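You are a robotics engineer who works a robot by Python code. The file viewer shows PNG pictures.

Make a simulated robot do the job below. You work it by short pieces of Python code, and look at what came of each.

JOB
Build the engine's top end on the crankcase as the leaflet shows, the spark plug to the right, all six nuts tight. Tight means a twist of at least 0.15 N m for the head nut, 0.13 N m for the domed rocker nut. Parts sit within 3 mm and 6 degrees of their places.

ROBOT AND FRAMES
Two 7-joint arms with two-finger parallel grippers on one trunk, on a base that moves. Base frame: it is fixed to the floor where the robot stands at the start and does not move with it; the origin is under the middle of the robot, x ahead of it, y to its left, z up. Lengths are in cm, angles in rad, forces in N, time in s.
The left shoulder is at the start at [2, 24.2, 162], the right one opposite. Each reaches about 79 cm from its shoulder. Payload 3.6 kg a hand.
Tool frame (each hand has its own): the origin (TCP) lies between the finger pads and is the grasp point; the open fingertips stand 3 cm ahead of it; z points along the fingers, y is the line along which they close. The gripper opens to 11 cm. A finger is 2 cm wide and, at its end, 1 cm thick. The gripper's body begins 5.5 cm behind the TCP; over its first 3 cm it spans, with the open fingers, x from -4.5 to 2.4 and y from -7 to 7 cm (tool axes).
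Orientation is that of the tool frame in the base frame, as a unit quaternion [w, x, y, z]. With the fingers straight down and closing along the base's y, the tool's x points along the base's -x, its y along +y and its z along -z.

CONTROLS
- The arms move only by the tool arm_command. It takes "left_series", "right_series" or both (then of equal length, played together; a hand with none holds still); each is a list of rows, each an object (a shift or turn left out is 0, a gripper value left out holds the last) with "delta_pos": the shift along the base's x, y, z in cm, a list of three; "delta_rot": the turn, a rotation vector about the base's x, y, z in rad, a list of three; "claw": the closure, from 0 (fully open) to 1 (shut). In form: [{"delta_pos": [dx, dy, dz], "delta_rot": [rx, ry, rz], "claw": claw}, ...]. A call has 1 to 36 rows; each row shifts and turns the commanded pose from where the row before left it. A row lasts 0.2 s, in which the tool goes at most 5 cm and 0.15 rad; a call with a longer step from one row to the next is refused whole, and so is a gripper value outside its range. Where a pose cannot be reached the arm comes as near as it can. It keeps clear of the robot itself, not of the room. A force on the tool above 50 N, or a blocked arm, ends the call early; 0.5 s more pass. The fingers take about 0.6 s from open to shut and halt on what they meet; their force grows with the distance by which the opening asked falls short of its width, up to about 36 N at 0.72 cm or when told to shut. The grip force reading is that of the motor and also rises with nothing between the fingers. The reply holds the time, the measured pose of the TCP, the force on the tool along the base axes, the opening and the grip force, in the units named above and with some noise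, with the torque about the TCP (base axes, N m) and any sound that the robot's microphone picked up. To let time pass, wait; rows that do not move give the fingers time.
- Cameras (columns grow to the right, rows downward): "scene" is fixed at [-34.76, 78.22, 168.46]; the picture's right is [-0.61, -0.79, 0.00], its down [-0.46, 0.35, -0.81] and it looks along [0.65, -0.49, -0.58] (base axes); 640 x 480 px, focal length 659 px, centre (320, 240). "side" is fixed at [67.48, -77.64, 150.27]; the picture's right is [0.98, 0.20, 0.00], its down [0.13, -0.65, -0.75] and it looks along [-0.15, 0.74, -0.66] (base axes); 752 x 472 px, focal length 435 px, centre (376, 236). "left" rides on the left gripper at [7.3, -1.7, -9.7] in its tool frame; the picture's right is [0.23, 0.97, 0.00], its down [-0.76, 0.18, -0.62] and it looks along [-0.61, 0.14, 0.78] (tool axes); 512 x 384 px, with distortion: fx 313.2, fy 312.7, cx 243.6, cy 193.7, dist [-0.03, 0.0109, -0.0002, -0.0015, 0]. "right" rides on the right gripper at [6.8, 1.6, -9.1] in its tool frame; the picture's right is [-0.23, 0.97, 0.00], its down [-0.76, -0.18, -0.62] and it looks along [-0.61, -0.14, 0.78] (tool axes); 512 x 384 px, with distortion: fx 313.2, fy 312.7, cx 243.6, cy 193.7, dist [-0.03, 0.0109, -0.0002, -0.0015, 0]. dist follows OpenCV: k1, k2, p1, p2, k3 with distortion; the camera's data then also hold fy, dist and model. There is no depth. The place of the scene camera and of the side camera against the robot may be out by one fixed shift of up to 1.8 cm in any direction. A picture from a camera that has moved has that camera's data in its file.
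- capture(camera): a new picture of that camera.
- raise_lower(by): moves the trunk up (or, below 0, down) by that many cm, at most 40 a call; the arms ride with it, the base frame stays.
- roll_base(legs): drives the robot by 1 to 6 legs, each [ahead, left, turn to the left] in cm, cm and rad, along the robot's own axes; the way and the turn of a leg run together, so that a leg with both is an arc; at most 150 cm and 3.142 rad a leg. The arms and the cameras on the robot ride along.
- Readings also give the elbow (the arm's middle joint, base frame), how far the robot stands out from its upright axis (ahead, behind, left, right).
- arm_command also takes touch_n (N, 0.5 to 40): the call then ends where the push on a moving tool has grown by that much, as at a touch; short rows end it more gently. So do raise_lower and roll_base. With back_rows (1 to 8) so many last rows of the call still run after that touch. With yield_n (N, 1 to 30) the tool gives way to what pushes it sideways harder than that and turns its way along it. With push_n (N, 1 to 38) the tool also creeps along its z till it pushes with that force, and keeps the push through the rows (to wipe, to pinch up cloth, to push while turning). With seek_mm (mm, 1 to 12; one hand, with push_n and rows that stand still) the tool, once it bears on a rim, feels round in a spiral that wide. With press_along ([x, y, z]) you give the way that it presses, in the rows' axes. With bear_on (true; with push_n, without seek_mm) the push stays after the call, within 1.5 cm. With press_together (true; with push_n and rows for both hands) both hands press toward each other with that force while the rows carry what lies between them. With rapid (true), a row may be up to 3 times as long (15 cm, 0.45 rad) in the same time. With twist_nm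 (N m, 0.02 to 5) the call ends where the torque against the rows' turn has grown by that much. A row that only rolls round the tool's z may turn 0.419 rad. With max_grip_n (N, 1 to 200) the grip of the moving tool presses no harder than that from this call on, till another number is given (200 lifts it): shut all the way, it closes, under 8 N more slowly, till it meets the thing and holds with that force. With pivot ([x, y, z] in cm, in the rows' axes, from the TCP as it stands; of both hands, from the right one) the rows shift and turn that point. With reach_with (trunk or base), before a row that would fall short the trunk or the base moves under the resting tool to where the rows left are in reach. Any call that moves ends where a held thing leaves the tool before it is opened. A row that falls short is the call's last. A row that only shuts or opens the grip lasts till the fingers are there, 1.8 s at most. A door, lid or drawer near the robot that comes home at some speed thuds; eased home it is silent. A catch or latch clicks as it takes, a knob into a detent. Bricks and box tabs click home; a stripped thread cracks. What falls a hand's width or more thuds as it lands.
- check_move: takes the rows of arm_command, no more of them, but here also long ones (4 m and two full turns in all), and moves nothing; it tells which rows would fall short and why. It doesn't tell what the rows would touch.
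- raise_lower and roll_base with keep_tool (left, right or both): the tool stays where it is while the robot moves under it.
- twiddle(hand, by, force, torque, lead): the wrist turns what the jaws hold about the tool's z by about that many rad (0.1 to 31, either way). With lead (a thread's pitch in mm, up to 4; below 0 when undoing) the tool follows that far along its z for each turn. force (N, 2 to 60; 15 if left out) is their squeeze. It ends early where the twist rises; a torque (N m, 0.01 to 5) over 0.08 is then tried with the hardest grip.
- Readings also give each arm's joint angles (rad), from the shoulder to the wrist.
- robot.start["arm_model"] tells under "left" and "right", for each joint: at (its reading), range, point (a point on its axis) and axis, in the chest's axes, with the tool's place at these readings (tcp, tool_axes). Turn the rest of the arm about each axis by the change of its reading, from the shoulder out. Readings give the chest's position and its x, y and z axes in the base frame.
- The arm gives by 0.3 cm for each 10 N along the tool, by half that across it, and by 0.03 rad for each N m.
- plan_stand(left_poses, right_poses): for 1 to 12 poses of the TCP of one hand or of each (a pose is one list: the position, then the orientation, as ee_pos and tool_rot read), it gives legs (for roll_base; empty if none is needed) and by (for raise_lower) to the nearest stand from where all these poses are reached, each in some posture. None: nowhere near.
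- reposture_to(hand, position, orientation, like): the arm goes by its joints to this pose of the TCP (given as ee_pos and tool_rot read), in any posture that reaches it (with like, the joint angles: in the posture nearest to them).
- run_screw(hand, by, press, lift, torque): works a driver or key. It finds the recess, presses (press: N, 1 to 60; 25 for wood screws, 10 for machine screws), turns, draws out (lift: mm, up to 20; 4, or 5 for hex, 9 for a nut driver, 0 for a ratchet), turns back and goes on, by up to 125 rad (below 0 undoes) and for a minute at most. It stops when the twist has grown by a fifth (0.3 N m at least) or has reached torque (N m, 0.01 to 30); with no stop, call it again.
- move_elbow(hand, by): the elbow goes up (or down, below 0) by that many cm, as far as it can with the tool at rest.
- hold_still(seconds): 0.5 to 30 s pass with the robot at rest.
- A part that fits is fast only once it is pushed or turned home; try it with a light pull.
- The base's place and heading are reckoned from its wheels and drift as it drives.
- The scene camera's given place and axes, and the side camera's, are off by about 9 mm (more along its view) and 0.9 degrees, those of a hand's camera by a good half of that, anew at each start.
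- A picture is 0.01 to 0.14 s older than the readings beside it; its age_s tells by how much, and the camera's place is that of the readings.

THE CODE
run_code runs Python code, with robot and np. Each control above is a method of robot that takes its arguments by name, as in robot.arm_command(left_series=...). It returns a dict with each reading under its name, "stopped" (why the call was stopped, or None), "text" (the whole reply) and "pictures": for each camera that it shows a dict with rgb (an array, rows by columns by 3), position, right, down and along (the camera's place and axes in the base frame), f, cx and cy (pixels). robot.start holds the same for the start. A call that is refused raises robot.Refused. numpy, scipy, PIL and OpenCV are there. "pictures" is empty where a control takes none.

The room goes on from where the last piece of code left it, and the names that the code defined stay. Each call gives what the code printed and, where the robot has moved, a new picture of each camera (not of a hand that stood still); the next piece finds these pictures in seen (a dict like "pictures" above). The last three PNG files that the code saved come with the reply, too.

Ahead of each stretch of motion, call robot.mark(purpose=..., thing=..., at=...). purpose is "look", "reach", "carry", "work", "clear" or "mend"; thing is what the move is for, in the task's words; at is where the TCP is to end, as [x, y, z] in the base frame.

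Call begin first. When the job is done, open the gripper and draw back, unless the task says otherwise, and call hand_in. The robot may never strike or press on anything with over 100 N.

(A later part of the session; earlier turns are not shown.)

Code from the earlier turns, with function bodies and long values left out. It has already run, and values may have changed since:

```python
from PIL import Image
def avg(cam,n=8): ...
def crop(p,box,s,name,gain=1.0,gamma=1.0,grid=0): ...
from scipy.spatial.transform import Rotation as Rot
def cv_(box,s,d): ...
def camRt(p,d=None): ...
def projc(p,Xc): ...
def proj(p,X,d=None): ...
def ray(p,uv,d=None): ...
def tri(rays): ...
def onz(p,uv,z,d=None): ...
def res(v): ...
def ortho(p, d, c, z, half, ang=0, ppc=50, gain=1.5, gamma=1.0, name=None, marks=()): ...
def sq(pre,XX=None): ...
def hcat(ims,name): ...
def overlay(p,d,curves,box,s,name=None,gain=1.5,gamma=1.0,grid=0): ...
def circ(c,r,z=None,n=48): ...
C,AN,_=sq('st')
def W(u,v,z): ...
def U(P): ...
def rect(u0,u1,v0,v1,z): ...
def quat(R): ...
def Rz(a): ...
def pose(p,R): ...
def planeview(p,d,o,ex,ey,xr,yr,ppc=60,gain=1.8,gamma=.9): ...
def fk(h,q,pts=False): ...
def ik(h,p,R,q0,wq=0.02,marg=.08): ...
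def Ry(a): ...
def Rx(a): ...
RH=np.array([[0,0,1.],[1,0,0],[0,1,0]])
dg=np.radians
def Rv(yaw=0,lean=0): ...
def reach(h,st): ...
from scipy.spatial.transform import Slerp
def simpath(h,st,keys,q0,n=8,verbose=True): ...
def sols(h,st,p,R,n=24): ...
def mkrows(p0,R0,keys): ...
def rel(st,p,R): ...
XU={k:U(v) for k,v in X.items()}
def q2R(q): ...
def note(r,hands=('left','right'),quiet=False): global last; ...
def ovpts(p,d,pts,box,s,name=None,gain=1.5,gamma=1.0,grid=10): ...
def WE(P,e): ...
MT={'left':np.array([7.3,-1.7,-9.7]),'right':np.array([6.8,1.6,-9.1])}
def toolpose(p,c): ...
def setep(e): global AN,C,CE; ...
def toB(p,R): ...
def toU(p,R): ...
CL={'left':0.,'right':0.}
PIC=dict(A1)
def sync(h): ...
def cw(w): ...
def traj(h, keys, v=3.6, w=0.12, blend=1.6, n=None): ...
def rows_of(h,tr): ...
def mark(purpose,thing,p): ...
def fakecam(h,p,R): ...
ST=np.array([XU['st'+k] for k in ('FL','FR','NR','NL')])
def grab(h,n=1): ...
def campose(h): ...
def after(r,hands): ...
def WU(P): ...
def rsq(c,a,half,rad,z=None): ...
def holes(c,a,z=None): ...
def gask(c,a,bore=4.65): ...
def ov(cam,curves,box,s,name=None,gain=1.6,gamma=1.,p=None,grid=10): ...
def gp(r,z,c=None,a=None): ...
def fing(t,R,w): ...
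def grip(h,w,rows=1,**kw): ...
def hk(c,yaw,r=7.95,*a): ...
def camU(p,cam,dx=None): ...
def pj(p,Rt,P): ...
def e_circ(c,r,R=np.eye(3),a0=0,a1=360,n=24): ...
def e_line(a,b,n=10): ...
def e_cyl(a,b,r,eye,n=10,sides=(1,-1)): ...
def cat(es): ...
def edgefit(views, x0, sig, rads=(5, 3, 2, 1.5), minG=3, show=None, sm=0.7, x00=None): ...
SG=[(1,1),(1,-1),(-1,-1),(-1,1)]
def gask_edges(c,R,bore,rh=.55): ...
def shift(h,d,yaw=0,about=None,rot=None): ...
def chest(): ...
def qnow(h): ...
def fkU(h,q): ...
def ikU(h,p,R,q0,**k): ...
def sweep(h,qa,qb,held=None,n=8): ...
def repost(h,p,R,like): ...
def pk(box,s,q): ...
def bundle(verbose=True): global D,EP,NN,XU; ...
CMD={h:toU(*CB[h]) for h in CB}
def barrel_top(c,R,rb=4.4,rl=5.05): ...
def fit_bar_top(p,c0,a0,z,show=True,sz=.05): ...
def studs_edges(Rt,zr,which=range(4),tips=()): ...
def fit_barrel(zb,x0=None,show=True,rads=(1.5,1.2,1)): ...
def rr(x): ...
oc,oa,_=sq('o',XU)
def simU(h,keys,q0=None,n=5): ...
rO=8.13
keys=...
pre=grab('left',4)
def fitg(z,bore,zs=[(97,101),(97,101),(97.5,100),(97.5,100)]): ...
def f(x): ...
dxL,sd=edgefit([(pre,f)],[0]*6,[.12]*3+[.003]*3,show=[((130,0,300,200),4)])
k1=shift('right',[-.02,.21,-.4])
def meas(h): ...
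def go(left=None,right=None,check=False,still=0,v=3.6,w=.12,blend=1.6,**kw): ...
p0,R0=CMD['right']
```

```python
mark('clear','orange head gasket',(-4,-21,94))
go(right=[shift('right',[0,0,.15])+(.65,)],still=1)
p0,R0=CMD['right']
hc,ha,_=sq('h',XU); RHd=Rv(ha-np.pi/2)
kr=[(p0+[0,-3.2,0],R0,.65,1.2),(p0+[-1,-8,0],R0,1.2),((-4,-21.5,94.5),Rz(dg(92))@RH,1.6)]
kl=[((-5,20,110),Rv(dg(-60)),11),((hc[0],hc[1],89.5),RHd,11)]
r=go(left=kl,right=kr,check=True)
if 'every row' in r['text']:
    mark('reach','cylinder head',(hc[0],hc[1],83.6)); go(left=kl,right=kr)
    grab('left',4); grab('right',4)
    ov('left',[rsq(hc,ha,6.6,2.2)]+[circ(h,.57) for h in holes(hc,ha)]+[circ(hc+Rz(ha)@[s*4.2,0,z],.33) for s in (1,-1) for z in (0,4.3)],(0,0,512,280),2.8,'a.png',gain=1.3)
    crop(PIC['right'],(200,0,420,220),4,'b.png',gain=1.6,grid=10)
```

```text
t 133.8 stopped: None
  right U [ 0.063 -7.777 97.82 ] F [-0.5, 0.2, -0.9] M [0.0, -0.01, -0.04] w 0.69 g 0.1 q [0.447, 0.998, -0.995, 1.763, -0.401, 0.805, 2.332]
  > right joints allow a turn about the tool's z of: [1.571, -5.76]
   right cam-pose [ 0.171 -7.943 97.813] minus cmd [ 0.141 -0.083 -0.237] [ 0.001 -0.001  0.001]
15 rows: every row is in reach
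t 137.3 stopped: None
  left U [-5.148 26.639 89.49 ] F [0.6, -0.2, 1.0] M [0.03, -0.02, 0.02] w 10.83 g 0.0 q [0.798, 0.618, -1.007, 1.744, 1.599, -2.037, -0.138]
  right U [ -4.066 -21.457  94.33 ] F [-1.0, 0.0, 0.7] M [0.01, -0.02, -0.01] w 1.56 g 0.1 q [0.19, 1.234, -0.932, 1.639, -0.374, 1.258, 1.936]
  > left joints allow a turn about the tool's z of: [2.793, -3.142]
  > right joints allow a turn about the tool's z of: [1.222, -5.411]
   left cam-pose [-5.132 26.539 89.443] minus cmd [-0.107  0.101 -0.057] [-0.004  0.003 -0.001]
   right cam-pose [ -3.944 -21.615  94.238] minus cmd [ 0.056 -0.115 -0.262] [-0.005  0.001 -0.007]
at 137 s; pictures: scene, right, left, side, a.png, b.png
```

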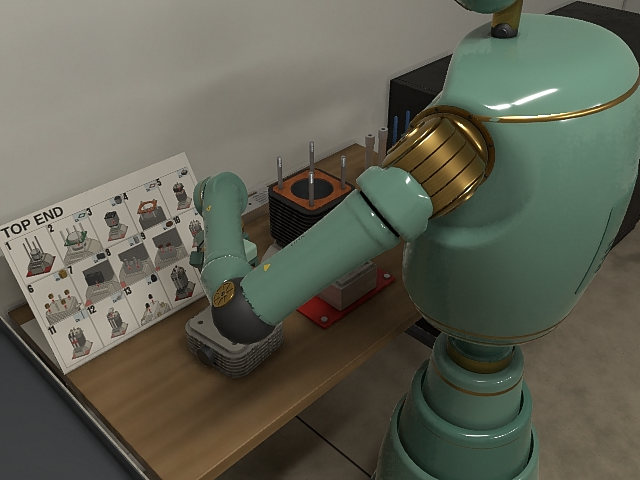

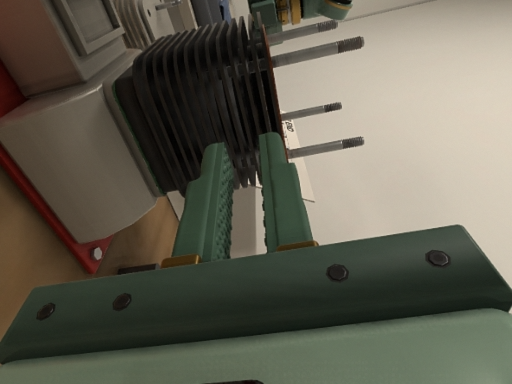

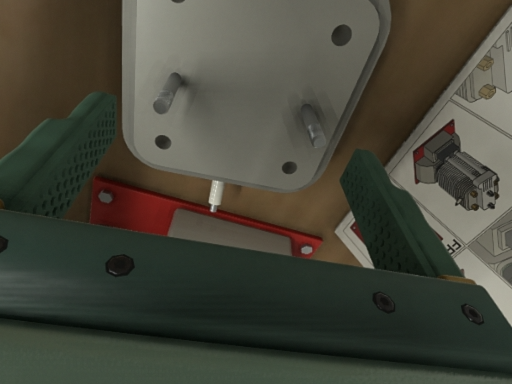

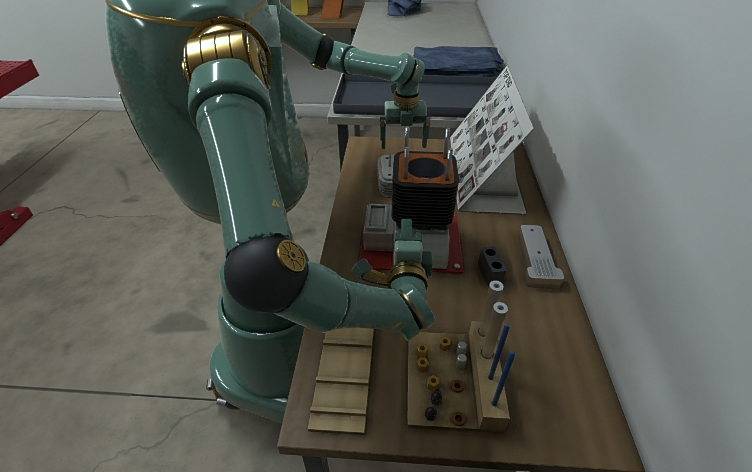

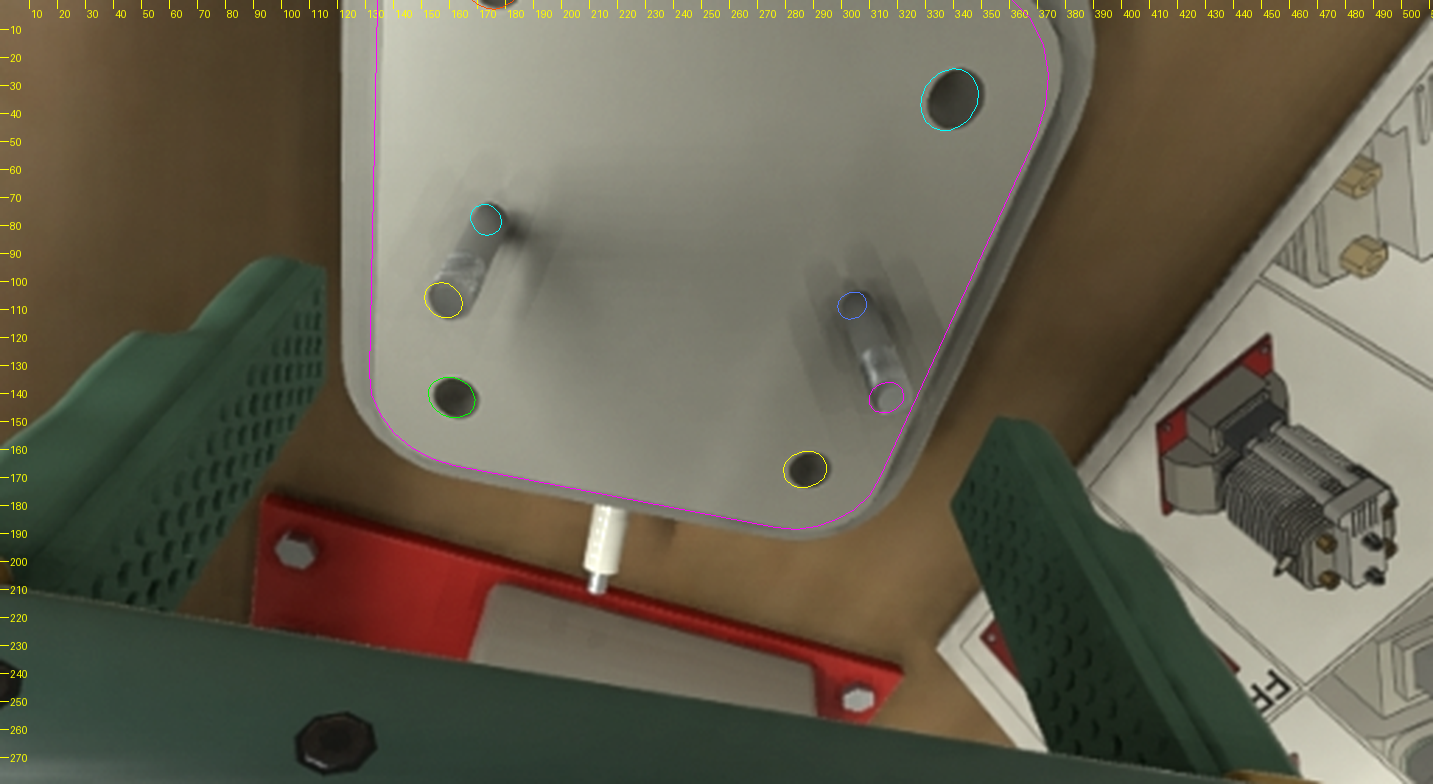

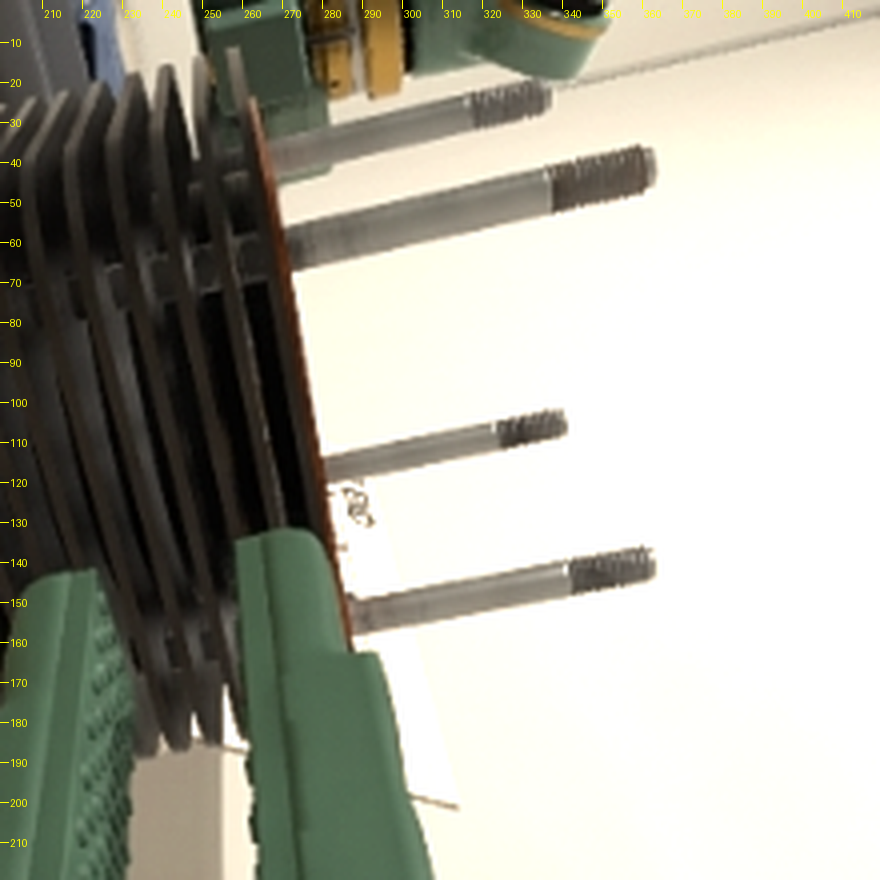

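```python
go(left=[((hc[0]+.15,hc[1]-.08,83.65),RHd,10.4)],v=2)
grip('left',0)
def fit_head_top(p,c0,a0,sz=.3,show=True):
    def f(x):
        Rt=camU(p,'left'); c=x[:3]; R=Rot.from_rotvec(x[3:6]).as_matrix()
        es=[e_circ(c+R@[4.6*a,4.6*b,0],x[6],R,n=20) for a,b in SG]+[e_line(c+R@[s*x[7],2,0],c+R@[s*x[7],4.5,0],6) for s in (1,)]+[e_line(c+R@[-3,-x[7],0],c+R@[3,-x[7],0],8)]
        return (Rt,)+cat(es)
    x,sd=edgefit([(p,f)],[c0[0],c0[1],c0[2],0,0,a0,.55,6.6],[.4,.4,sz,.02,.02,.03,.03,.05],rads=(7,4,2,1.5),minG=2,show=[((0,0,512,280),2.8)] if show else None)
    return x,sd
p=grab('left',4); x,sd=fit_head_top(p,hc,ha,show=False); print(x,x[:3]-campose('left')[0])
mark('carry','cylinder head',(0,0,106))
go(left=[shift('left',[0,0,2.2])],v=.8,still=3)
p=grab('left',4); x,sd=fit_head_top(p,campose('left')[0]-[0,0,3.45],ha); print(x,x[:3]-campose('left')[0])
```

```text
t 138.7 stopped: None
  left U [-5.066 26.417 83.61 ] F [0.2, 0.1, 0.1] M [0.04, -0.04, 0.0] w 10.45 g 0.0 q [0.716, 0.56, -1.012, 1.599, 1.417, -1.869, -0.295]
  > left joints allow a turn about the tool's z of: [2.618, -3.316]
   left cam-pose [-5.019 26.501 83.543] minus cmd [-0.144  0.143 -0.107] [-0.004  0.005  0.   ]
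t 139.7 stopped: None
  left U [-5.023 26.512 83.53 ] F [3.6, -0.3, 0.3] M [0.03, -0.13, 0.0] w 9.14 g 35.3 q [0.716, 0.56, -1.012, 1.6, 1.417, -1.871, -0.293]
  > left joints allow a turn about the tool's z of: [2.618, -3.316]
   left cam-pose [-4.897 26.441 83.605] minus cmd [-0.022  0.083 -0.045] [-0.004  0.005  0.   ]
fit: n 84 med|r| 0.14 px
[-4.911 26.452 80.135 -0.002  0.002  0.123  0.561  6.633] [-0.014  0.011 -3.471]
t 141.4 stopped: None
  left U [-5.164 26.591 85.31 ] F [-2.4, -0.3, -20.6] M [0.06, -0.08, 0.03] w 9.13 g 35.8 q [0.735, 0.583, -1.012, 1.651, 1.463, -1.915, -0.25]
  > left joints allow a turn about the tool's z of: [2.793, -3.665]
   left cam-pose [-5.114 26.454 85.226] minus cmd [-0.239  0.097 -0.624] [-0.003  0.003 -0.001]
fit: n 45 med|r| 0.48 px
[-5.19  26.588 81.18  -0.149  0.036  0.096  0.656  7.016] [-0.076  0.134 -4.047]
at 141 s; pictures: scene, left, side, a.png
```

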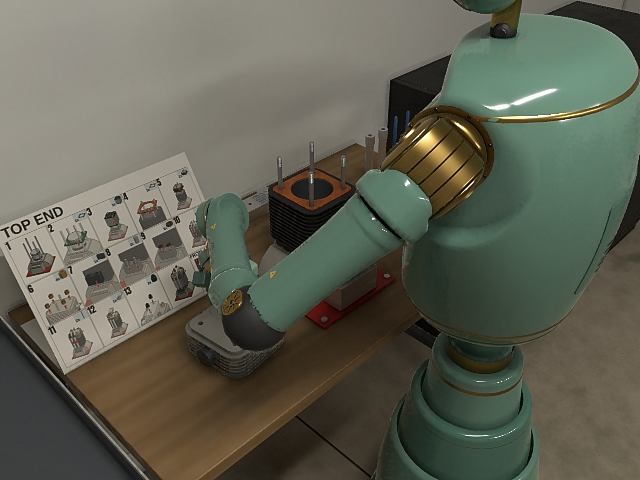

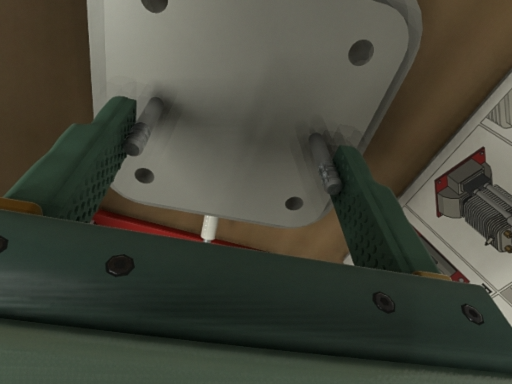

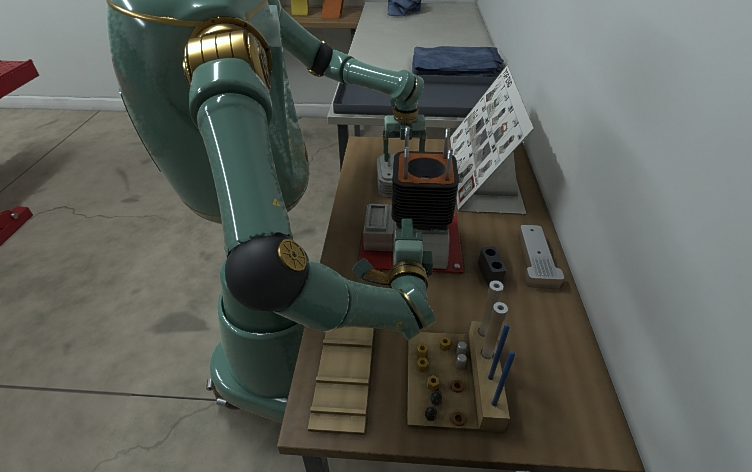

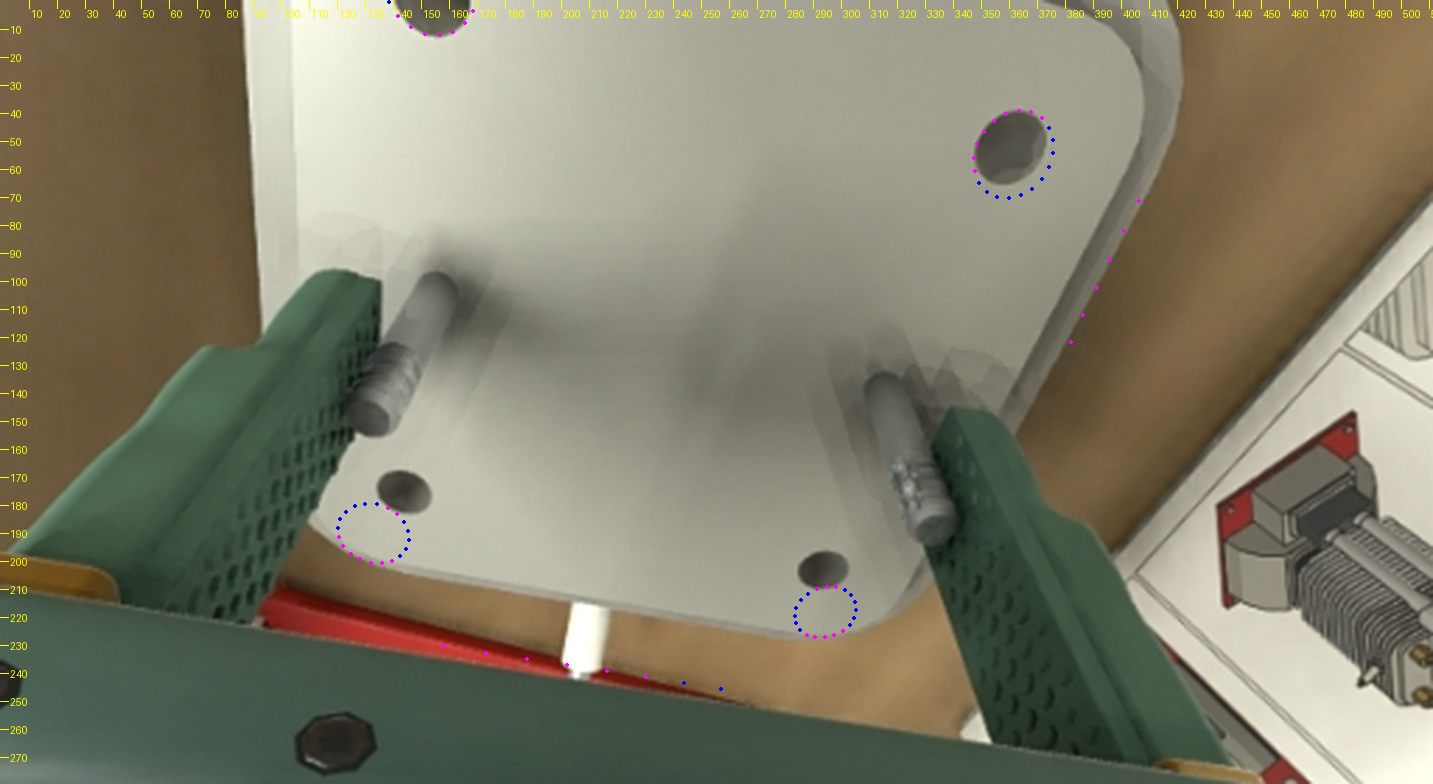

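```python
x,sd=fit_head_top(p,hc,ha); print(x,x[:3]-campose('left')[0])
grab('scene',4); crop(PIC['scene'],(170,230,300,390),6,'b.png',gain=1.8,gamma=.8)
```

```text
fit: n 81 med|r| 0.07 px
[-5.133 26.474 80.226  0.003  0.001  0.124  0.561  6.608] [-0.02   0.02  -5.001]
at 141 s; pictures: a.png, b.png
```

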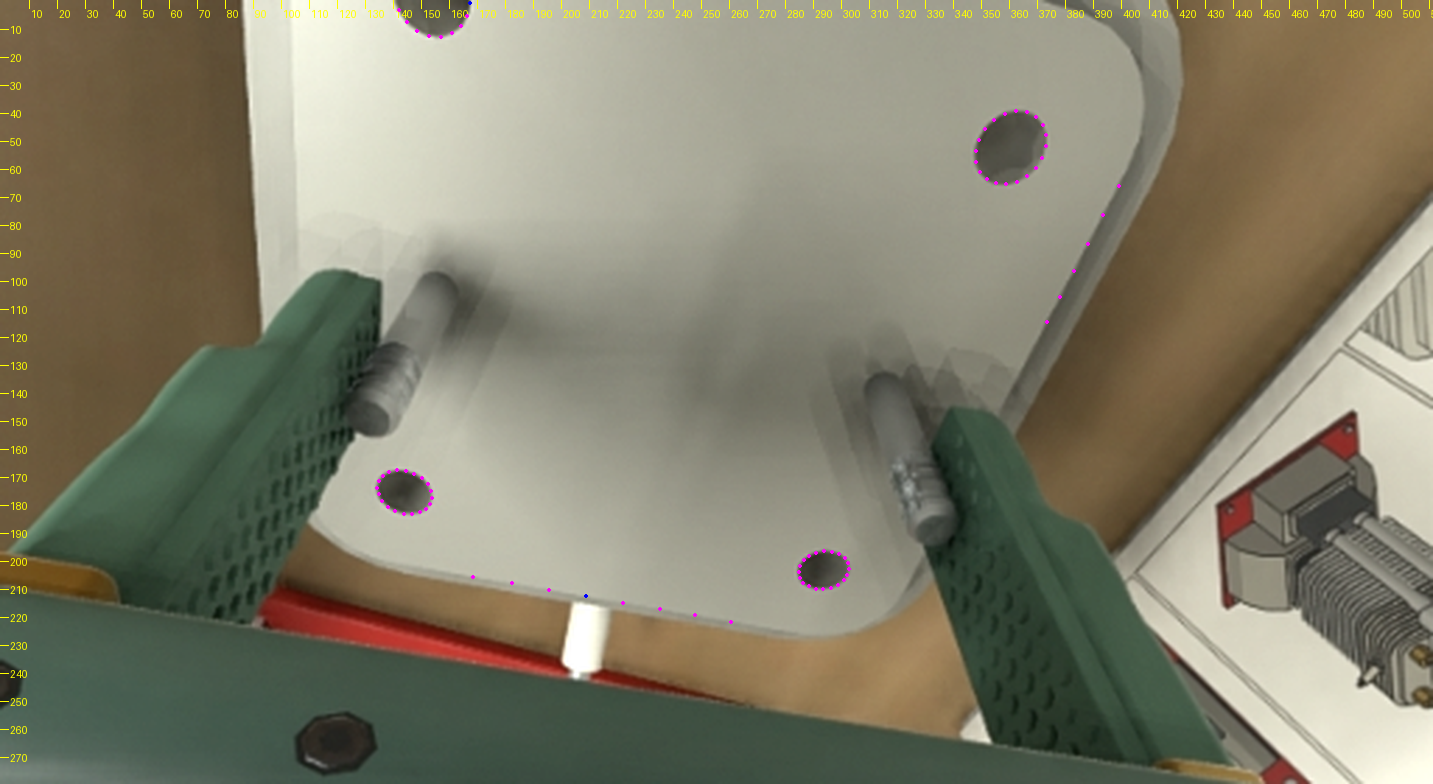

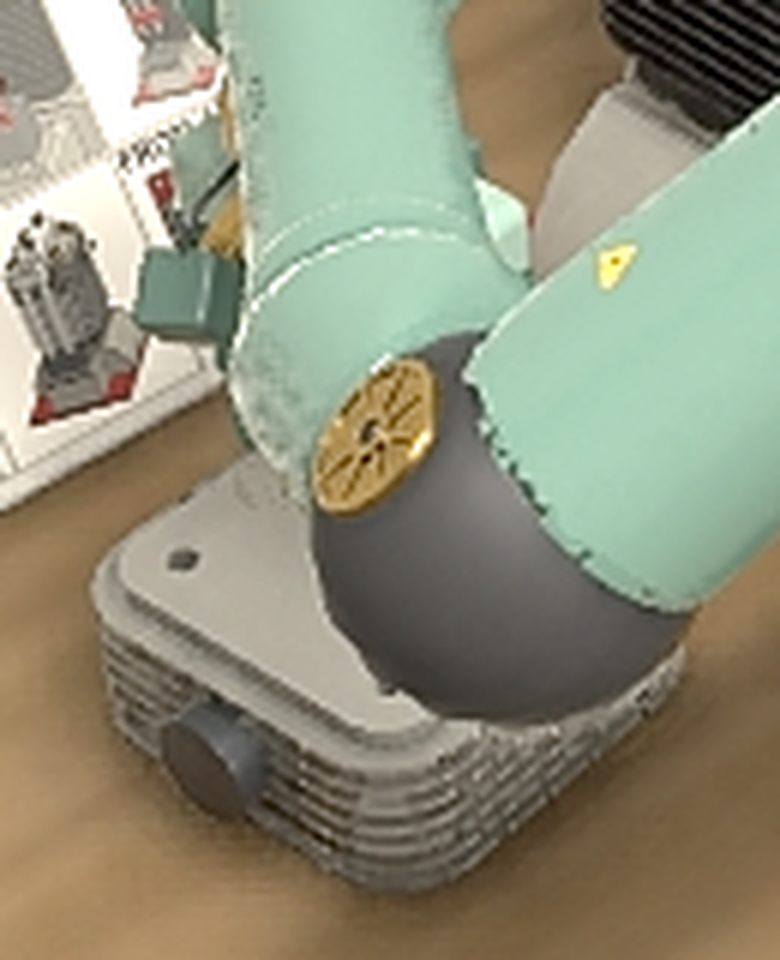

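```python
t,Rc=chest(); print('chest',U(t),Rc[:,2], last['robot x, y, heading'], U(last['robot x, y, heading'][:2]+[0]),np.degrees(last['robot x, y, heading'][2]-AN))
# chest radius from the side camera's silhouette
ps=grab('side',2); Rt=camU(ps,'side')
for uv in [(307,185),(297,130),(280,60),(295,208)]:
    d=Rt[0]@np.array([(uv[0]-376)/435.1,(uv[1]-236)/435.1,1]); d/=np.linalg.norm(d); a=Rz(-AN)@Rc[:,2]; n=np.cross(d,a); n/=np.linalg.norm(n)
    s=np.linalg.lstsq(np.c_[d,-a],U(t)-Rt[1],rcond=None)[0]; print(uv,'radius',abs((Rt[1]-U(t))@n),'z',(Rt[1]+s[0]*d)[2])
def standchest(u,v,th,bow=.0825,zs=127.1):
    R=Rz(th)@Ry(bow); return np.array([u,v,zs])+Rz(th)@[3.05,0,0],R
def ikS(h,ch,p,R,q0,**k):
    q,e=ik(h,ch[1].T@(np.array(p,float)-ch[0]),ch[1].T@R,np.array(q0,float),**k); P=fk(h,q,True)[2]@ch[1].T+ch[0]; return q,e,P
chB=standchest(-42,19,0)
for h,s,q0 in (('right',-1,[.9,.5,-1.2,1.6,1.6,-1.9,.2]),('left',1,[.8,.6,-1,1.7,1.6,-2,-.1])):
    q=q0
    for p in [(-8,36+8.3*s,78.5),(-8,36+8.3*s,109),(-3,15+8.3*s,110),(0,8.3*s,110),(0,8.3*s,101)]:
        q,e,P=ikS(h,chB,p,Rv(-s*np.pi/2),q); print(h,p,'e %.2f'%e,np.round(q,2),'el',np.round(P[3]))
q=qnow('right'); print(q)
for tgt in [(-10,-16,114),(-12,-22,112)]:
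    qb,e=ikU('right',tgt,Rv(dg(100)),[.9,.9,-1.3,1.9,1.8,-1.9,.2]); print(tgt,qb,e); sweep('right',q,qb,[0,0,3],8)
```

```text
chest [-39.278  -2.369 127.1  ] [0.077 0.033 0.997] [19.41, -1.37, 0.395] [-42.153  -3.375   0.   ] 15.18028986183781
(307, 185) radius 14.329188502430615 z 90.54128245106621
(297, 130) radius 12.50966272142539 z 104.99677661124312
(280, 60) radius 9.79173488493762 z 120.1121938199691
(295, 208) radius 11.177766091558654 z 83.67187169383942
right (-8, 27.7, 78.5) e 0.00 [ 0.78 -0.1  -1.46  1.2   1.22 -1.73  0.27] el [-17.   1. 104.]
right (-8, 27.7, 109) e 0.00 [ 1.51 -0.05 -1.41  1.71  2.22 -2.19  0.94] el [ -6.  -1. 123.]
right (-3, 6.699999999999999, 110) e 0.00 [ 1.45  0.6  -1.27  2.06  2.33 -2.28  0.68] el [-10. -21. 122.]
right (0, -8.3, 110) e 0.00 [ 1.31  0.98 -1.08  2.01  2.34 -2.32  0.25] el [-18. -30. 122.]
right (0, -8.3, 101) e 0.00 [ 1.04  0.96 -1.03  1.98  2.   -2.13  0.07] el [-20. -29. 117.]
left (-8, 44.3, 78.5) e 0.00 [ 0.46  0.82 -1.03  1.82  1.23 -1.61 -0.21] el [-27.  64. 106.]
left (-8, 44.3, 109) e 0.00 [ 1.35  1.1  -1.19  2.33  2.31 -2.17  0.39] el [-21.  70. 123.]
left (-3, 23.3, 110) e 0.00 [ 1.55  0.36 -1.4   1.91  2.28 -2.15  0.71] el [ -7.  52. 124.]
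left (0, 8.3, 110) e 0.00 [ 1.57 -0.13 -1.4   1.33  2.19 -2.14  0.61] el [ -7.  36. 125.]
left (0, 8.3, 101) e 0.00 [ 1.38 -0.13 -1.46  1.3   1.93 -2.01  0.5 ] el [ -8.  36. 119.]
[ 0.19   1.234 -0.932  1.641 -0.374  1.258  1.937]
(-10, -16, 114) [ 2.414  0.902 -2.14   2.433  2.44  -1.558  0.311] 1.9600009319435838
  0.00 tcp [ -4.1 -21.3  94.4] z [-0.03  1.   -0.  ] held [ -4.2 -18.3  94.4] el [-21. -52. 115.] wr [ -4. -40.  94.]
  0.12 tcp [  3.3 -15.4  99.1] z [0.17 0.98 0.04] held [  3.8 -12.4  99.2] el [-17. -51. 115.] wr [  0. -34.  98.]
  0.25 tcp [  8.4 -10.4 103.8] z [0.31 0.95 0.02] held [  9.3  -7.5 103.9] el [-14. -49. 116.] wr [  2. -28. 104.]
  0.38 tcp [ 10.5  -6.  107.6] z [ 0.37  0.93 -0.09] held [ 11.6  -3.3 107.3] el [-11. -47. 118.] wr [  4. -24. 109.]
  0.50 tcp [  9.5  -2.7 110. ] z [ 0.33  0.9  -0.29] held [ 10.5  -0.1 109.1] el [ -8. -46. 121.] wr [  3. -20. 115.]
  0.62 tcp [  5.9  -1.5 111.1] z [ 0.23  0.82 -0.53] held [  6.6   0.9 109.5] el [ -7. -45. 125.] wr [  2. -17. 121.]
  0.75 tcp [  1.   -3.4 111.5] z [ 0.1   0.63 -0.77] held [  1.3  -1.5 109.2] el [ -6. -44. 130.] wr [ -1. -15. 126.]
  0.88 tcp [ -4.1  -8.4 112.3] z [ 0.    0.34 -0.94] held [ -4.1  -7.4 109.5] el [ -7. -43. 135.] wr [ -4. -15. 130.]
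  1.00 tcp [ -8.7 -15.4 114.3] z [-0.06 -0.03 -1.  ] held [ -8.9 -15.5 111.4] el [ -9. -43. 141.] wr [ -8. -15. 133.]
(-12, -22, 112) [ 2.626  1.059 -2.486  2.433  2.466 -1.563  0.059] 4.91361504379953
  0.00 tcp [ -4.1 -21.3  94.4] z [-0.03  1.   -0.  ] held [ -4.2 -18.3  94.4] el [-21. -52. 115.] wr [ -4. -40.  94.]
  0.12 tcp [  3.1 -15.9  98.6] z [0.17 0.99 0.01] held [  3.6 -13.   98.7] el [-17. -51. 115.] wr [ -0. -35.  98.]
  0.25 tcp [  8.1 -11.7 102.6] z [ 0.31  0.95 -0.04] held [  9.1  -8.9 102.5] el [-14. -50. 117.] wr [  2. -30. 103.]
  0.38 tcp [ 10.5  -8.6 105.4] z [ 0.38  0.91 -0.18] held [ 11.7  -5.9 104.8] el [-11. -48. 119.] wr [  3. -26. 109.]
  0.50 tcp [ 10.1  -6.9 106.9] z [ 0.37  0.84 -0.39] held [ 11.2  -4.3 105.7] el [ -9. -48. 123.] wr [  3. -23. 114.]
  0.62 tcp [  7.3  -7.3 107.6] z [ 0.28  0.73 -0.63] held [  8.2  -5.1 105.7] el [ -9. -47. 127.] wr [  2. -21. 120.]
  0.75 tcp [  2.8 -10.2 108.2] z [ 0.15  0.53 -0.84] held [  3.2  -8.6 105.7] el [ -9. -47. 131.] wr [  0. -20. 124.]
  0.88 tcp [ -2.6 -15.2 109.8] z [-0.01  0.26 -0.97] held [ -2.7 -14.5 106.9] el [-10. -47. 136.] wr [ -2. -20. 128.]
  1.00 tcp [ -8.4 -21.4 112.6] z [-0.16 -0.03 -0.99] held [ -8.9 -21.5 109.6] el [-13. -48. 140.] wr [ -5. -21. 131.]
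at 141 s; pictures: none, as the robot has not moved
```

```python
keys=[((-3,-19,108),Slerp([0,1],Rot.from_matrix([CMD['right'][1],Rv(dg(105))]))(.5).as_matrix()),((-4,-6,113),Rv(dg(105)))]
qe=simU('right',keys,n=8); go(right=keys,check=True)
q=qe; s=-1
for p in [(-8,27.7,100),(-8,36+8.3*s,78.5),(-8,36+8.3*s,109),(-3,15+8.3*s,110),(0,8.3*s,110),(0,8.3*s,101)]:
    for k in range(2): q,e,P=ikS('right',chB,p,Rv(-s*np.pi/2),q)
    print(p,'e %.2f'%e,np.round(q,2),'el',np.round(P[3]),'w',np.round(P[4]))
qb,e=ikU('right',(-4,-6,113),Rv(dg(105)),[1.5,.7,-1.4,2,2.3,-2.2,.5]); print(qb,e)
qa,e=ikU('right',(-3,-19,110),CMD['right'][1],qnow('right')); print(qa,e); sweep('right',qa,qb,[0,0,3],8)
```

```text
[ -3. -19. 108.] e 0.00 [ 0.84  1.33 -0.87  2.02 -1.4   1.57  2.36] el [-16. -52. 121.] wr [  5. -31. 120.]
[ -4.  -6. 113.] e 0.00 [ 1.63  0.66 -1.36  2.16 -2.24  2.16  2.33] el [ -1. -34. 127.] wr [ -4.  -6. 132.]
20 rows: every row is in reach
(-8, 27.7, 100) e 0.00 [ 1.37 -0.03 -1.56  1.67 -2.51  1.99  2.61] el [ -7.  -1. 118.] w [ -6.   8. 118.]
(-8, 27.7, 78.5) e 0.00 [ 0.96 -0.1  -1.72  1.2  -2.66  1.54  2.57] el [-14.   1. 107.] w [-10.   9. 103.]
(-8, 27.7, 109) e 0.00 [ 1.54 -0.04 -1.43  1.71 -2.41  2.14  2.57] el [ -6.  -1. 124.] w [ -5.   9. 125.]
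(-3, 6.699999999999999, 110) e 0.00 [ 1.56  0.63 -1.4   2.06 -2.31  2.12  2.27] el [-10. -21. 125.] w [ -6. -12. 126.]
(0, -8.3, 110) e 0.00 [ 1.59  1.03 -1.43  2.01 -2.25  2.05  1.86] el [-18. -30. 126.] w [-11. -24. 127.]
(0, -8.3, 101) e 0.00 [ 1.38  1.02 -1.46  1.98 -2.33  1.83  1.96] el [-19. -30. 122.] w [-11. -24. 121.]
[ 1.645  0.658 -1.384  2.159  2.406 -2.139  0.681] 8.248036157227528e-06
[ 0.298  1.567 -0.823  2.069 -0.11   1.036  2.162] 2.6035140462882635e-05
  0.00 tcp [ -3. -19. 110.] z [-0.03  1.   -0.  ] held [ -3.1 -16.  110. ] el [-21. -55. 125.] wr [ -2. -38. 110.]
  0.12 tcp [  3.7 -16.1 110.8] z [0.25 0.97 0.01] held [  4.5 -13.2 110.8] el [-19. -54. 122.] wr [ -1. -34. 111.]
  0.25 tcp [  8.7 -13.4 110.8] z [ 0.44  0.9  -0.06] held [ 10.  -10.7 110.6] el [-17. -52. 120.] wr [  0. -30. 112.]
  0.38 tcp [ 10.9 -10.3 110. ] z [ 0.5   0.84 -0.23] held [ 12.4  -7.8 109.3] el [-14. -50. 118.] wr [  1. -26. 114.]
  0.50 tcp [ 10.1  -6.7 108.9] z [ 0.43  0.79 -0.44] held [ 11.4  -4.3 107.6] el [-11. -48. 118.] wr [  2. -22. 117.]
  0.62 tcp [  6.8  -3.8 108.5] z [ 0.26  0.72 -0.65] held [  7.5  -1.6 106.5] el [ -8. -45. 119.] wr [  2. -17. 121.]
  0.75 tcp [  2.2  -2.7 108.9] z [ 0.07  0.55 -0.83] held [  2.4  -1.  106.4] el [ -5. -41. 120.] wr [  1. -13. 125.]
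  0.88 tcp [ -1.8  -3.8 110.3] z [-0.03  0.3  -0.95] held [ -1.9  -2.9 107.5] el [ -3. -38. 123.] wr [ -1.  -9. 128.]
  1.00 tcp [ -4.  -6. 113.] z [ 0.  0. -1.] held [ -4.  -6. 110.] el [ -1. -34. 127.] wr [ -4.  -6. 132.]
at 141 s; pictures: scene, side
```

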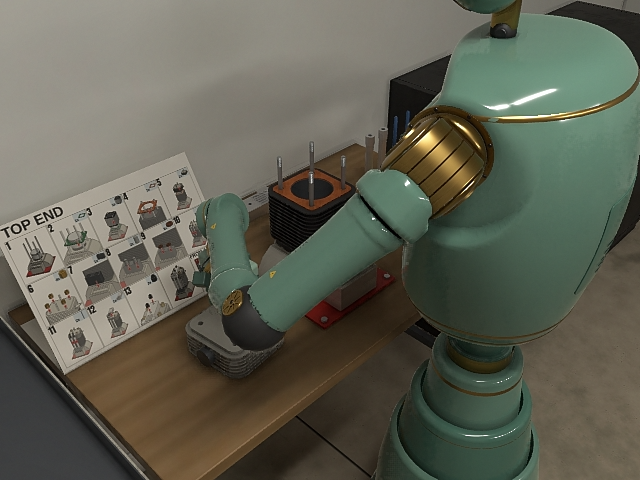

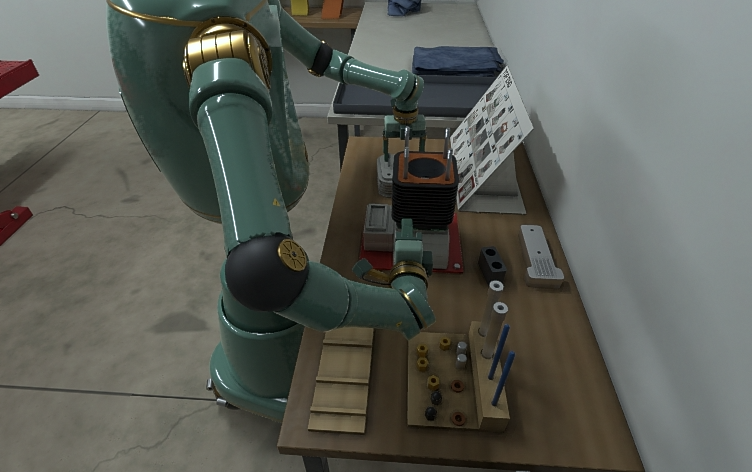

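```python
p0,R0=CMD['left']; H2=np.array([-10.,38.,80.2])
kl=[(p0-[0,0,.18],R0,None,.3),((H2[0],H2[1],p0[2]-.18),Rv(-np.pi/2),None,1.2)]
kr=[((0,-14,112),Rz(dg(90))@RH,6.5)]
qa=simU('right',kr); qb,e=ikU('right',(-3,-4,116),Rv(dg(108)),[1.5,.7,-1.4,2,2.3,-2.2,.5]); print(qb,e); sweep('right',qa,qb,[0,0,3],8)
r=go(left=kl,right=kr,check=True)
if 'every row' in r['text']:
    mark('mend','cylinder head',(H2[0],H2[1],85.2)); go(left=kl,right=kr,still=2)
    p=grab('left',4); x,sd=fit_head_top(p,H2,0); print(x,x[:3]-campose('left')[0])
```

```text
[  0. -14. 112.] e 0.00 [ 0.46  1.4  -0.8   2.08 -0.21  0.81  2.49] el [-19. -53. 121.] wr [  0. -33. 112.]
[ 1.724  0.588 -1.377  2.057  2.494 -2.175  0.632] 9.690825207411612e-06
  0.00 tcp [  0. -14. 112.] z [-0.  1. -0.] held [  0. -11. 112.] el [-19. -53. 121.] wr [  0. -33. 112.]
  0.12 tcp [  6.5 -11.5 114.4] z [0.27 0.96 0.06] held [  7.4  -8.6 114.6] el [-17. -52. 119.] wr [  1. -30. 113.]
  0.25 tcp [ 11.2  -9.2 115.1] z [ 0.46  0.89 -0.01] held [ 12.6  -6.5 115.1] el [-14. -50. 118.] wr [  2. -26. 115.]
  0.38 tcp [ 13.2  -6.4 114.5] z [ 0.52  0.83 -0.18] held [ 14.8  -3.9 114. ] el [-11. -47. 117.] wr [  3. -22. 118.]
  0.50 tcp [ 12.2  -3.3 113.3] z [ 0.46  0.79 -0.41] held [ 13.6  -0.9 112.1] el [ -8. -45. 118.] wr [  3. -18. 121.]
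  0.62 tcp [  8.7  -0.9 112.4] z [ 0.3   0.71 -0.64] held [  9.6   1.2 110.5] el [ -5. -42. 120.] wr [  3. -14. 125.]
  0.75 tcp [  4.   -0.3 112.4] z [ 0.12  0.54 -0.83] held [  4.3   1.3 109.9] el [ -3. -39. 122.] wr [  2. -11. 128.]
  0.88 tcp [ -0.3  -1.7 113.6] z [-0.    0.29 -0.96] held [ -0.3  -0.8 110.7] el [ -1. -35. 125.] wr [ -0.  -7. 132.]
  1.00 tcp [ -3.  -4. 116.] z [ 0.  0. -1.] held [ -3.  -4. 113.] el [ -1. -32. 129.] wr [ -3.  -4. 135.]
13 rows: every row is in reach
t 144.7 stopped: None
  left U [-10.082  37.955  85.41 ] F [1.5, -3.8, -12.0] M [0.04, -0.26, 0.01] w 9.13 g 36.0 q [0.614, 0.874, -0.88, 1.71, 1.508, -1.759, -0.646]
  right U [ -0.036 -14.088 111.85 ] F [0.3, -0.4, 0.7] M [0.0, -0.01, 0.0] w 6.47 g 0.0 q [0.459, 1.395, -0.81, 2.084, -0.216, 0.805, 2.48]
  > left joints allow a turn about the tool's z of: [2.269, -3.665]
  > right joints allow a turn about the tool's z of: [0.524, -6.109]
   left cam-pose [-10.09   37.843  85.433] minus cmd [-0.09  -0.157 -0.237] [-0.01   0.001  0.005]
   right cam-pose [  0.003 -14.099 111.63 ] minus cmd [ 0.003 -0.099 -0.37 ] [-0.    -0.003 -0.   ]
fit: n 84 med|r| 0.07 px
[-10.096  37.566  80.21    0.001  -0.001   0.023   0.559   6.604] [-0.005 -0.278 -5.223]
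at 145 s; pictures: scene, right, left, side, a.png
```

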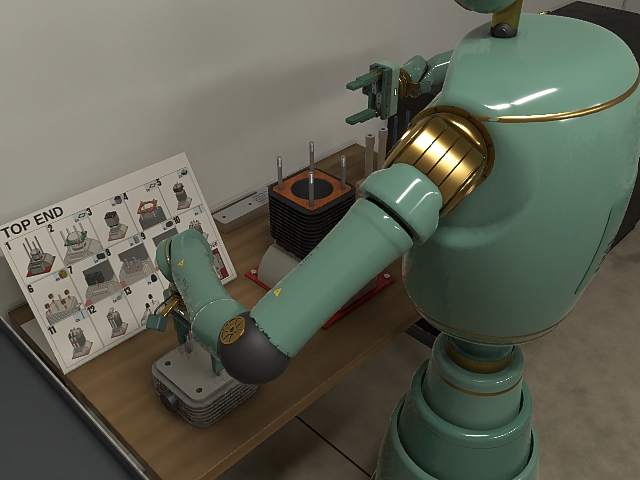

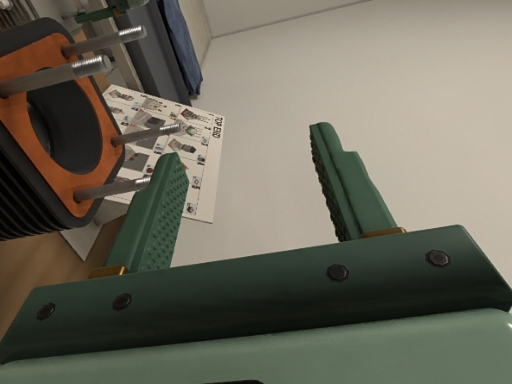

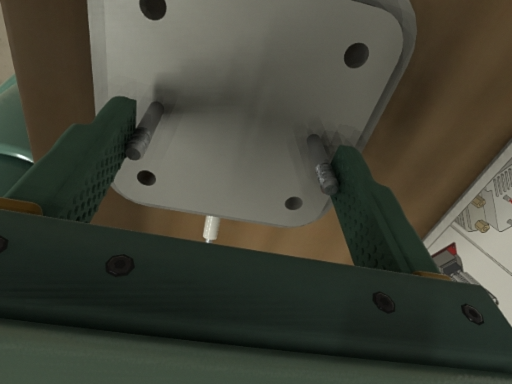

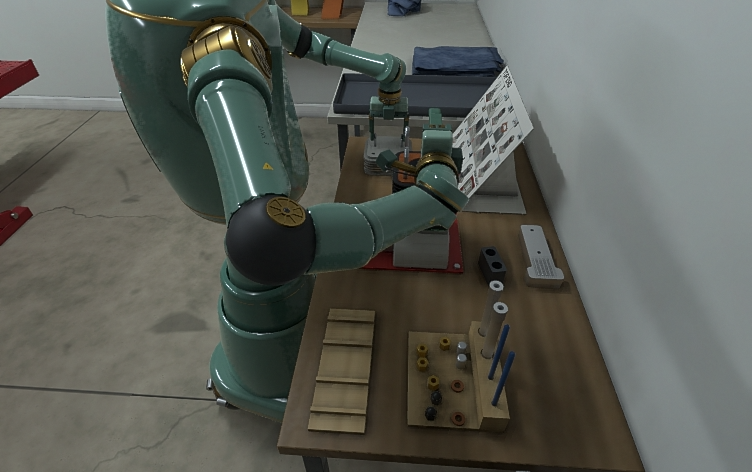

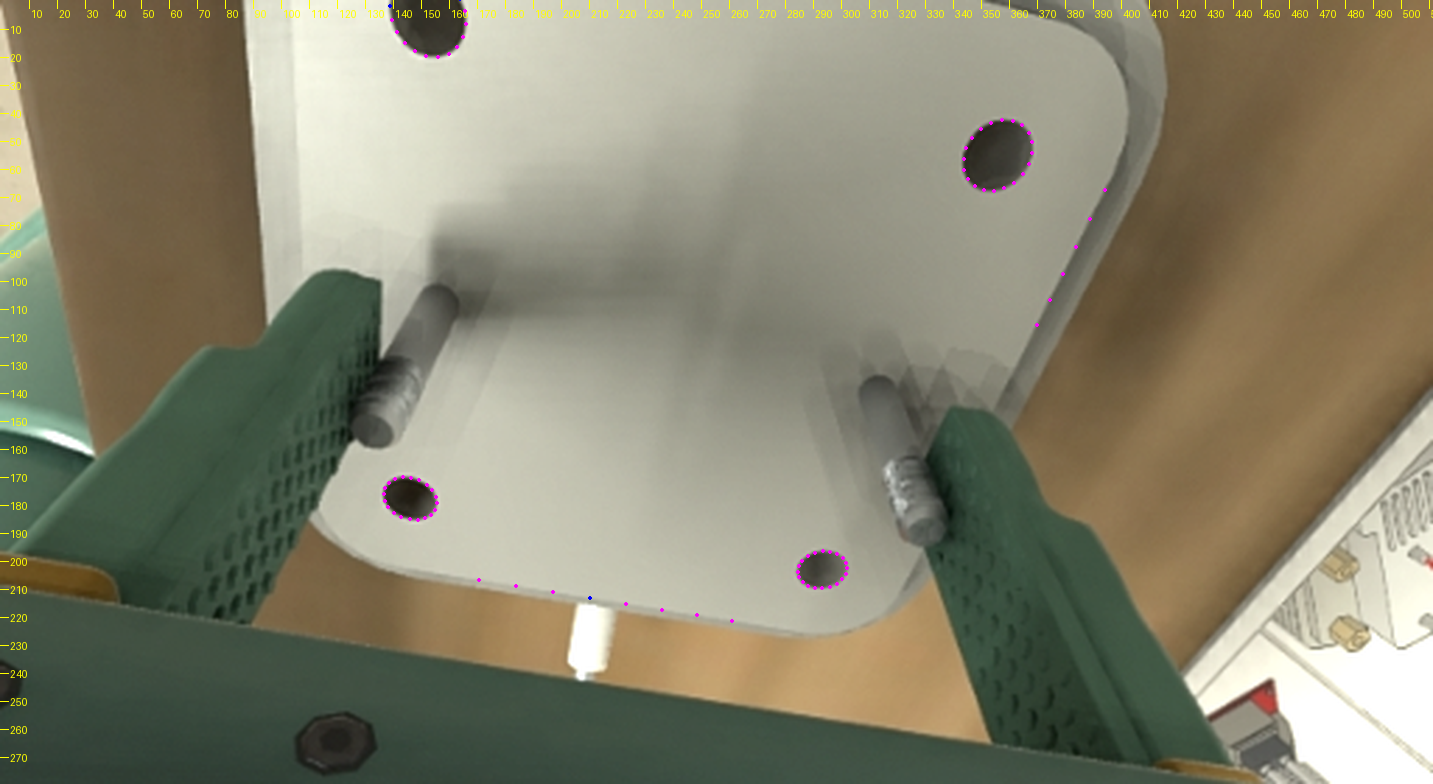

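```python
H2=np.array([-10.1,37.57,80.2]); h2a=.023
grip('left',11)
p0,R0=CMD['left']
mark('reach','cylinder head',(-10,46.5,88))
go(left=[(p0+[0,0,5],R0,11,3),((-17,31.5,92),Rv(dg(-72)),6.5)])
repost('right',(-3,-4,116),Rv(dg(108)),qb)
def basepose():
    b=last['robot x, y, heading'] if 'robot x, y, heading' in last else None
    return np.array(b)
def drive(u,v,th,**kw):
    b=basepose(); tg=W(u,v,0); d=Rz(-b[2])@(tg-[b[0],b[1],0]); dth=AN+th-b[2]
    V=np.array([[np.sin(dth),-(1-np.cos(dth))],[1-np.cos(dth),np.sin(dth)]])/dth if abs(dth)>1e-4 else np.eye(2)
    al=np.linalg.solve(V,d[:2]); print('leg',al,dth)
    r=robot.roll_base(legs=[[float(al[0]),float(al[1]),float(dth)]],**kw); note(r); print(U(r['robot x, y, heading'][:2]+[0]),np.degrees(r['robot x, y, heading'][2]-AN)); return r
drive(-42,22,dg(-3))
for h in MT: grab(h,4)
```

```text
t 146.8 stopped: None
  left U [-10.117  37.838  85.44 ] F [-0.5, -0.3, -0.2] M [0.02, -0.01, -0.02] w 11.0 g 0.0 q [0.616, 0.871, -0.881, 1.709, 1.506, -1.761, -0.644]
  > left joints allow a turn about the tool's z of: [2.269, -3.665]
   left cam-pose [-10.037  37.725  85.46 ] minus cmd [-0.037 -0.275 -0.21 ] [-0.009  0.002  0.005]
t 148.8 stopped: None
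  left U [-17.413  31.562  91.96 ] F [-0.2, 0.2, -0.1] M [-0.02, 0.0, 0.0] w 6.51 g 0.0 q [0.616, 1.047, -0.956, 2.194, 1.625, -1.899, 0.08]
  > left joints allow a turn about the tool's z of: [2.967, -2.793]
   left cam-pose [-17.276  31.494  91.847] minus cmd [-0.276 -0.006 -0.153] [-0.01   0.002 -0.   ]
t 152.6 stopped: None
  right U [ -2.996  -3.948 116.05 ] F [0.2, 0.1, 0.7] M [-0.02, -0.01, 0.0] w 6.47 g 0.0 q [1.744, 0.585, -1.391, 2.056, 2.491, -2.155, 0.625]
   right cam-pose [ -2.906  -4.063 116.011] minus cmd [ 0.094 -0.063  0.011] [ 0.003 -0.002  0.001]
leg [ 2.856 25.322] -0.3173059170560148
t 155.0 stopped: None
  left U [-7.599 48.149 91.91 ] F [0.1, -0.2, -0.8] M [0.01, 0.0, 0.0] w 6.51 g 0.0 q [0.623, 1.045, -0.958, 2.196, 1.63, -1.909, 0.087]
  right U [ -5.121   9.955 115.96 ] F [-0.8, 2.1, -0.4] M [0.02, 0.01, -0.04] w 6.47 g 0.0 q [1.742, 0.585, -1.391, 2.058, 2.489, -2.154, 0.625]
[-41.872  22.447   0.   ] -2.7532891257569574
at 155 s; pictures: scene, right, left, side
```

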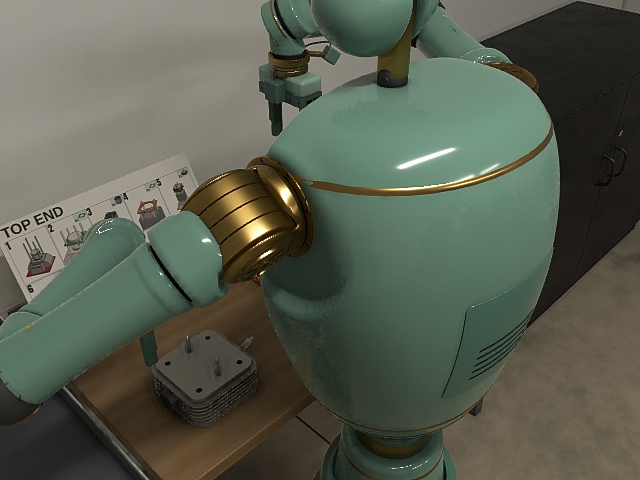

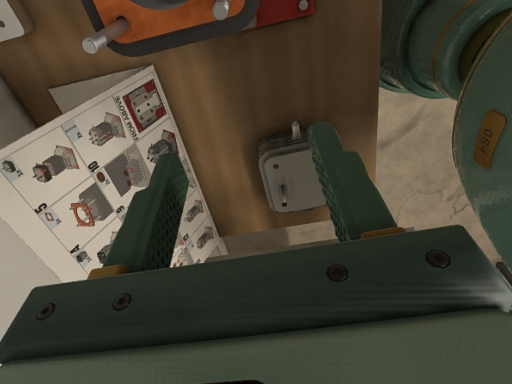

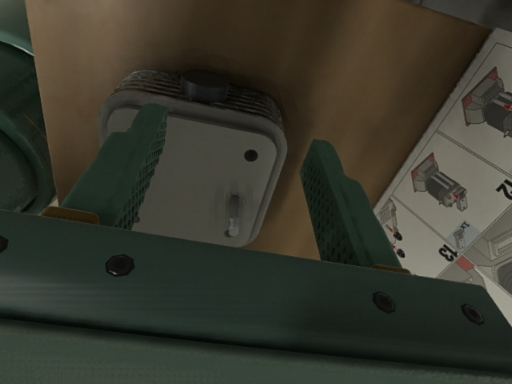

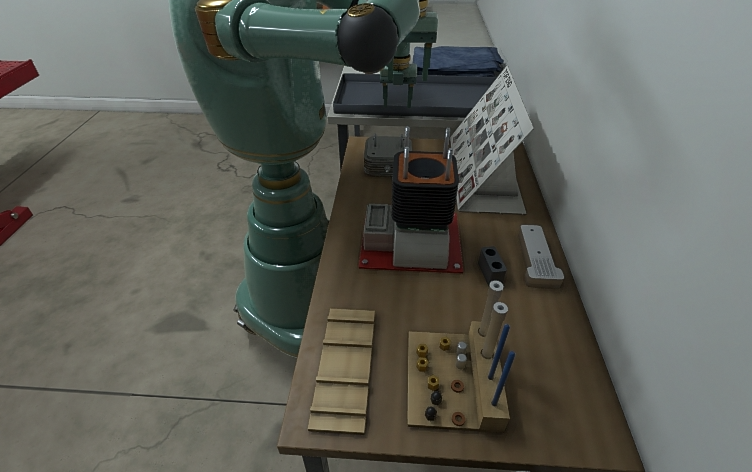

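```python
def headcv(c,a): return [rsq(c,a,6.6,2.2),rsq(c,a,7.3,2.6,c[2]-1),rsq(c,a,7.3,2.6,c[2]-6.2)]+[circ(h,.57) for h in holes(c,a)]+[circ(c+Rz(a)@[s*4.2,0,4.3],.4) for s in (1,-1)]
ov('right',[circ(s,.48) for s in ST*[1,1,0]+[0,0,104]]+[circ(XU['bNL'],.7),circ(XU['rk2'],.35)]+headcv(H2,h2a),(0,0,350,220),4,'a.png',gain=1.7)
ov('left',headcv(H2,h2a),(80,50,320,260),5,'b.png',gain=2,gamma=.8);
```

```text
at 155 s; pictures: a.png, b.png
```

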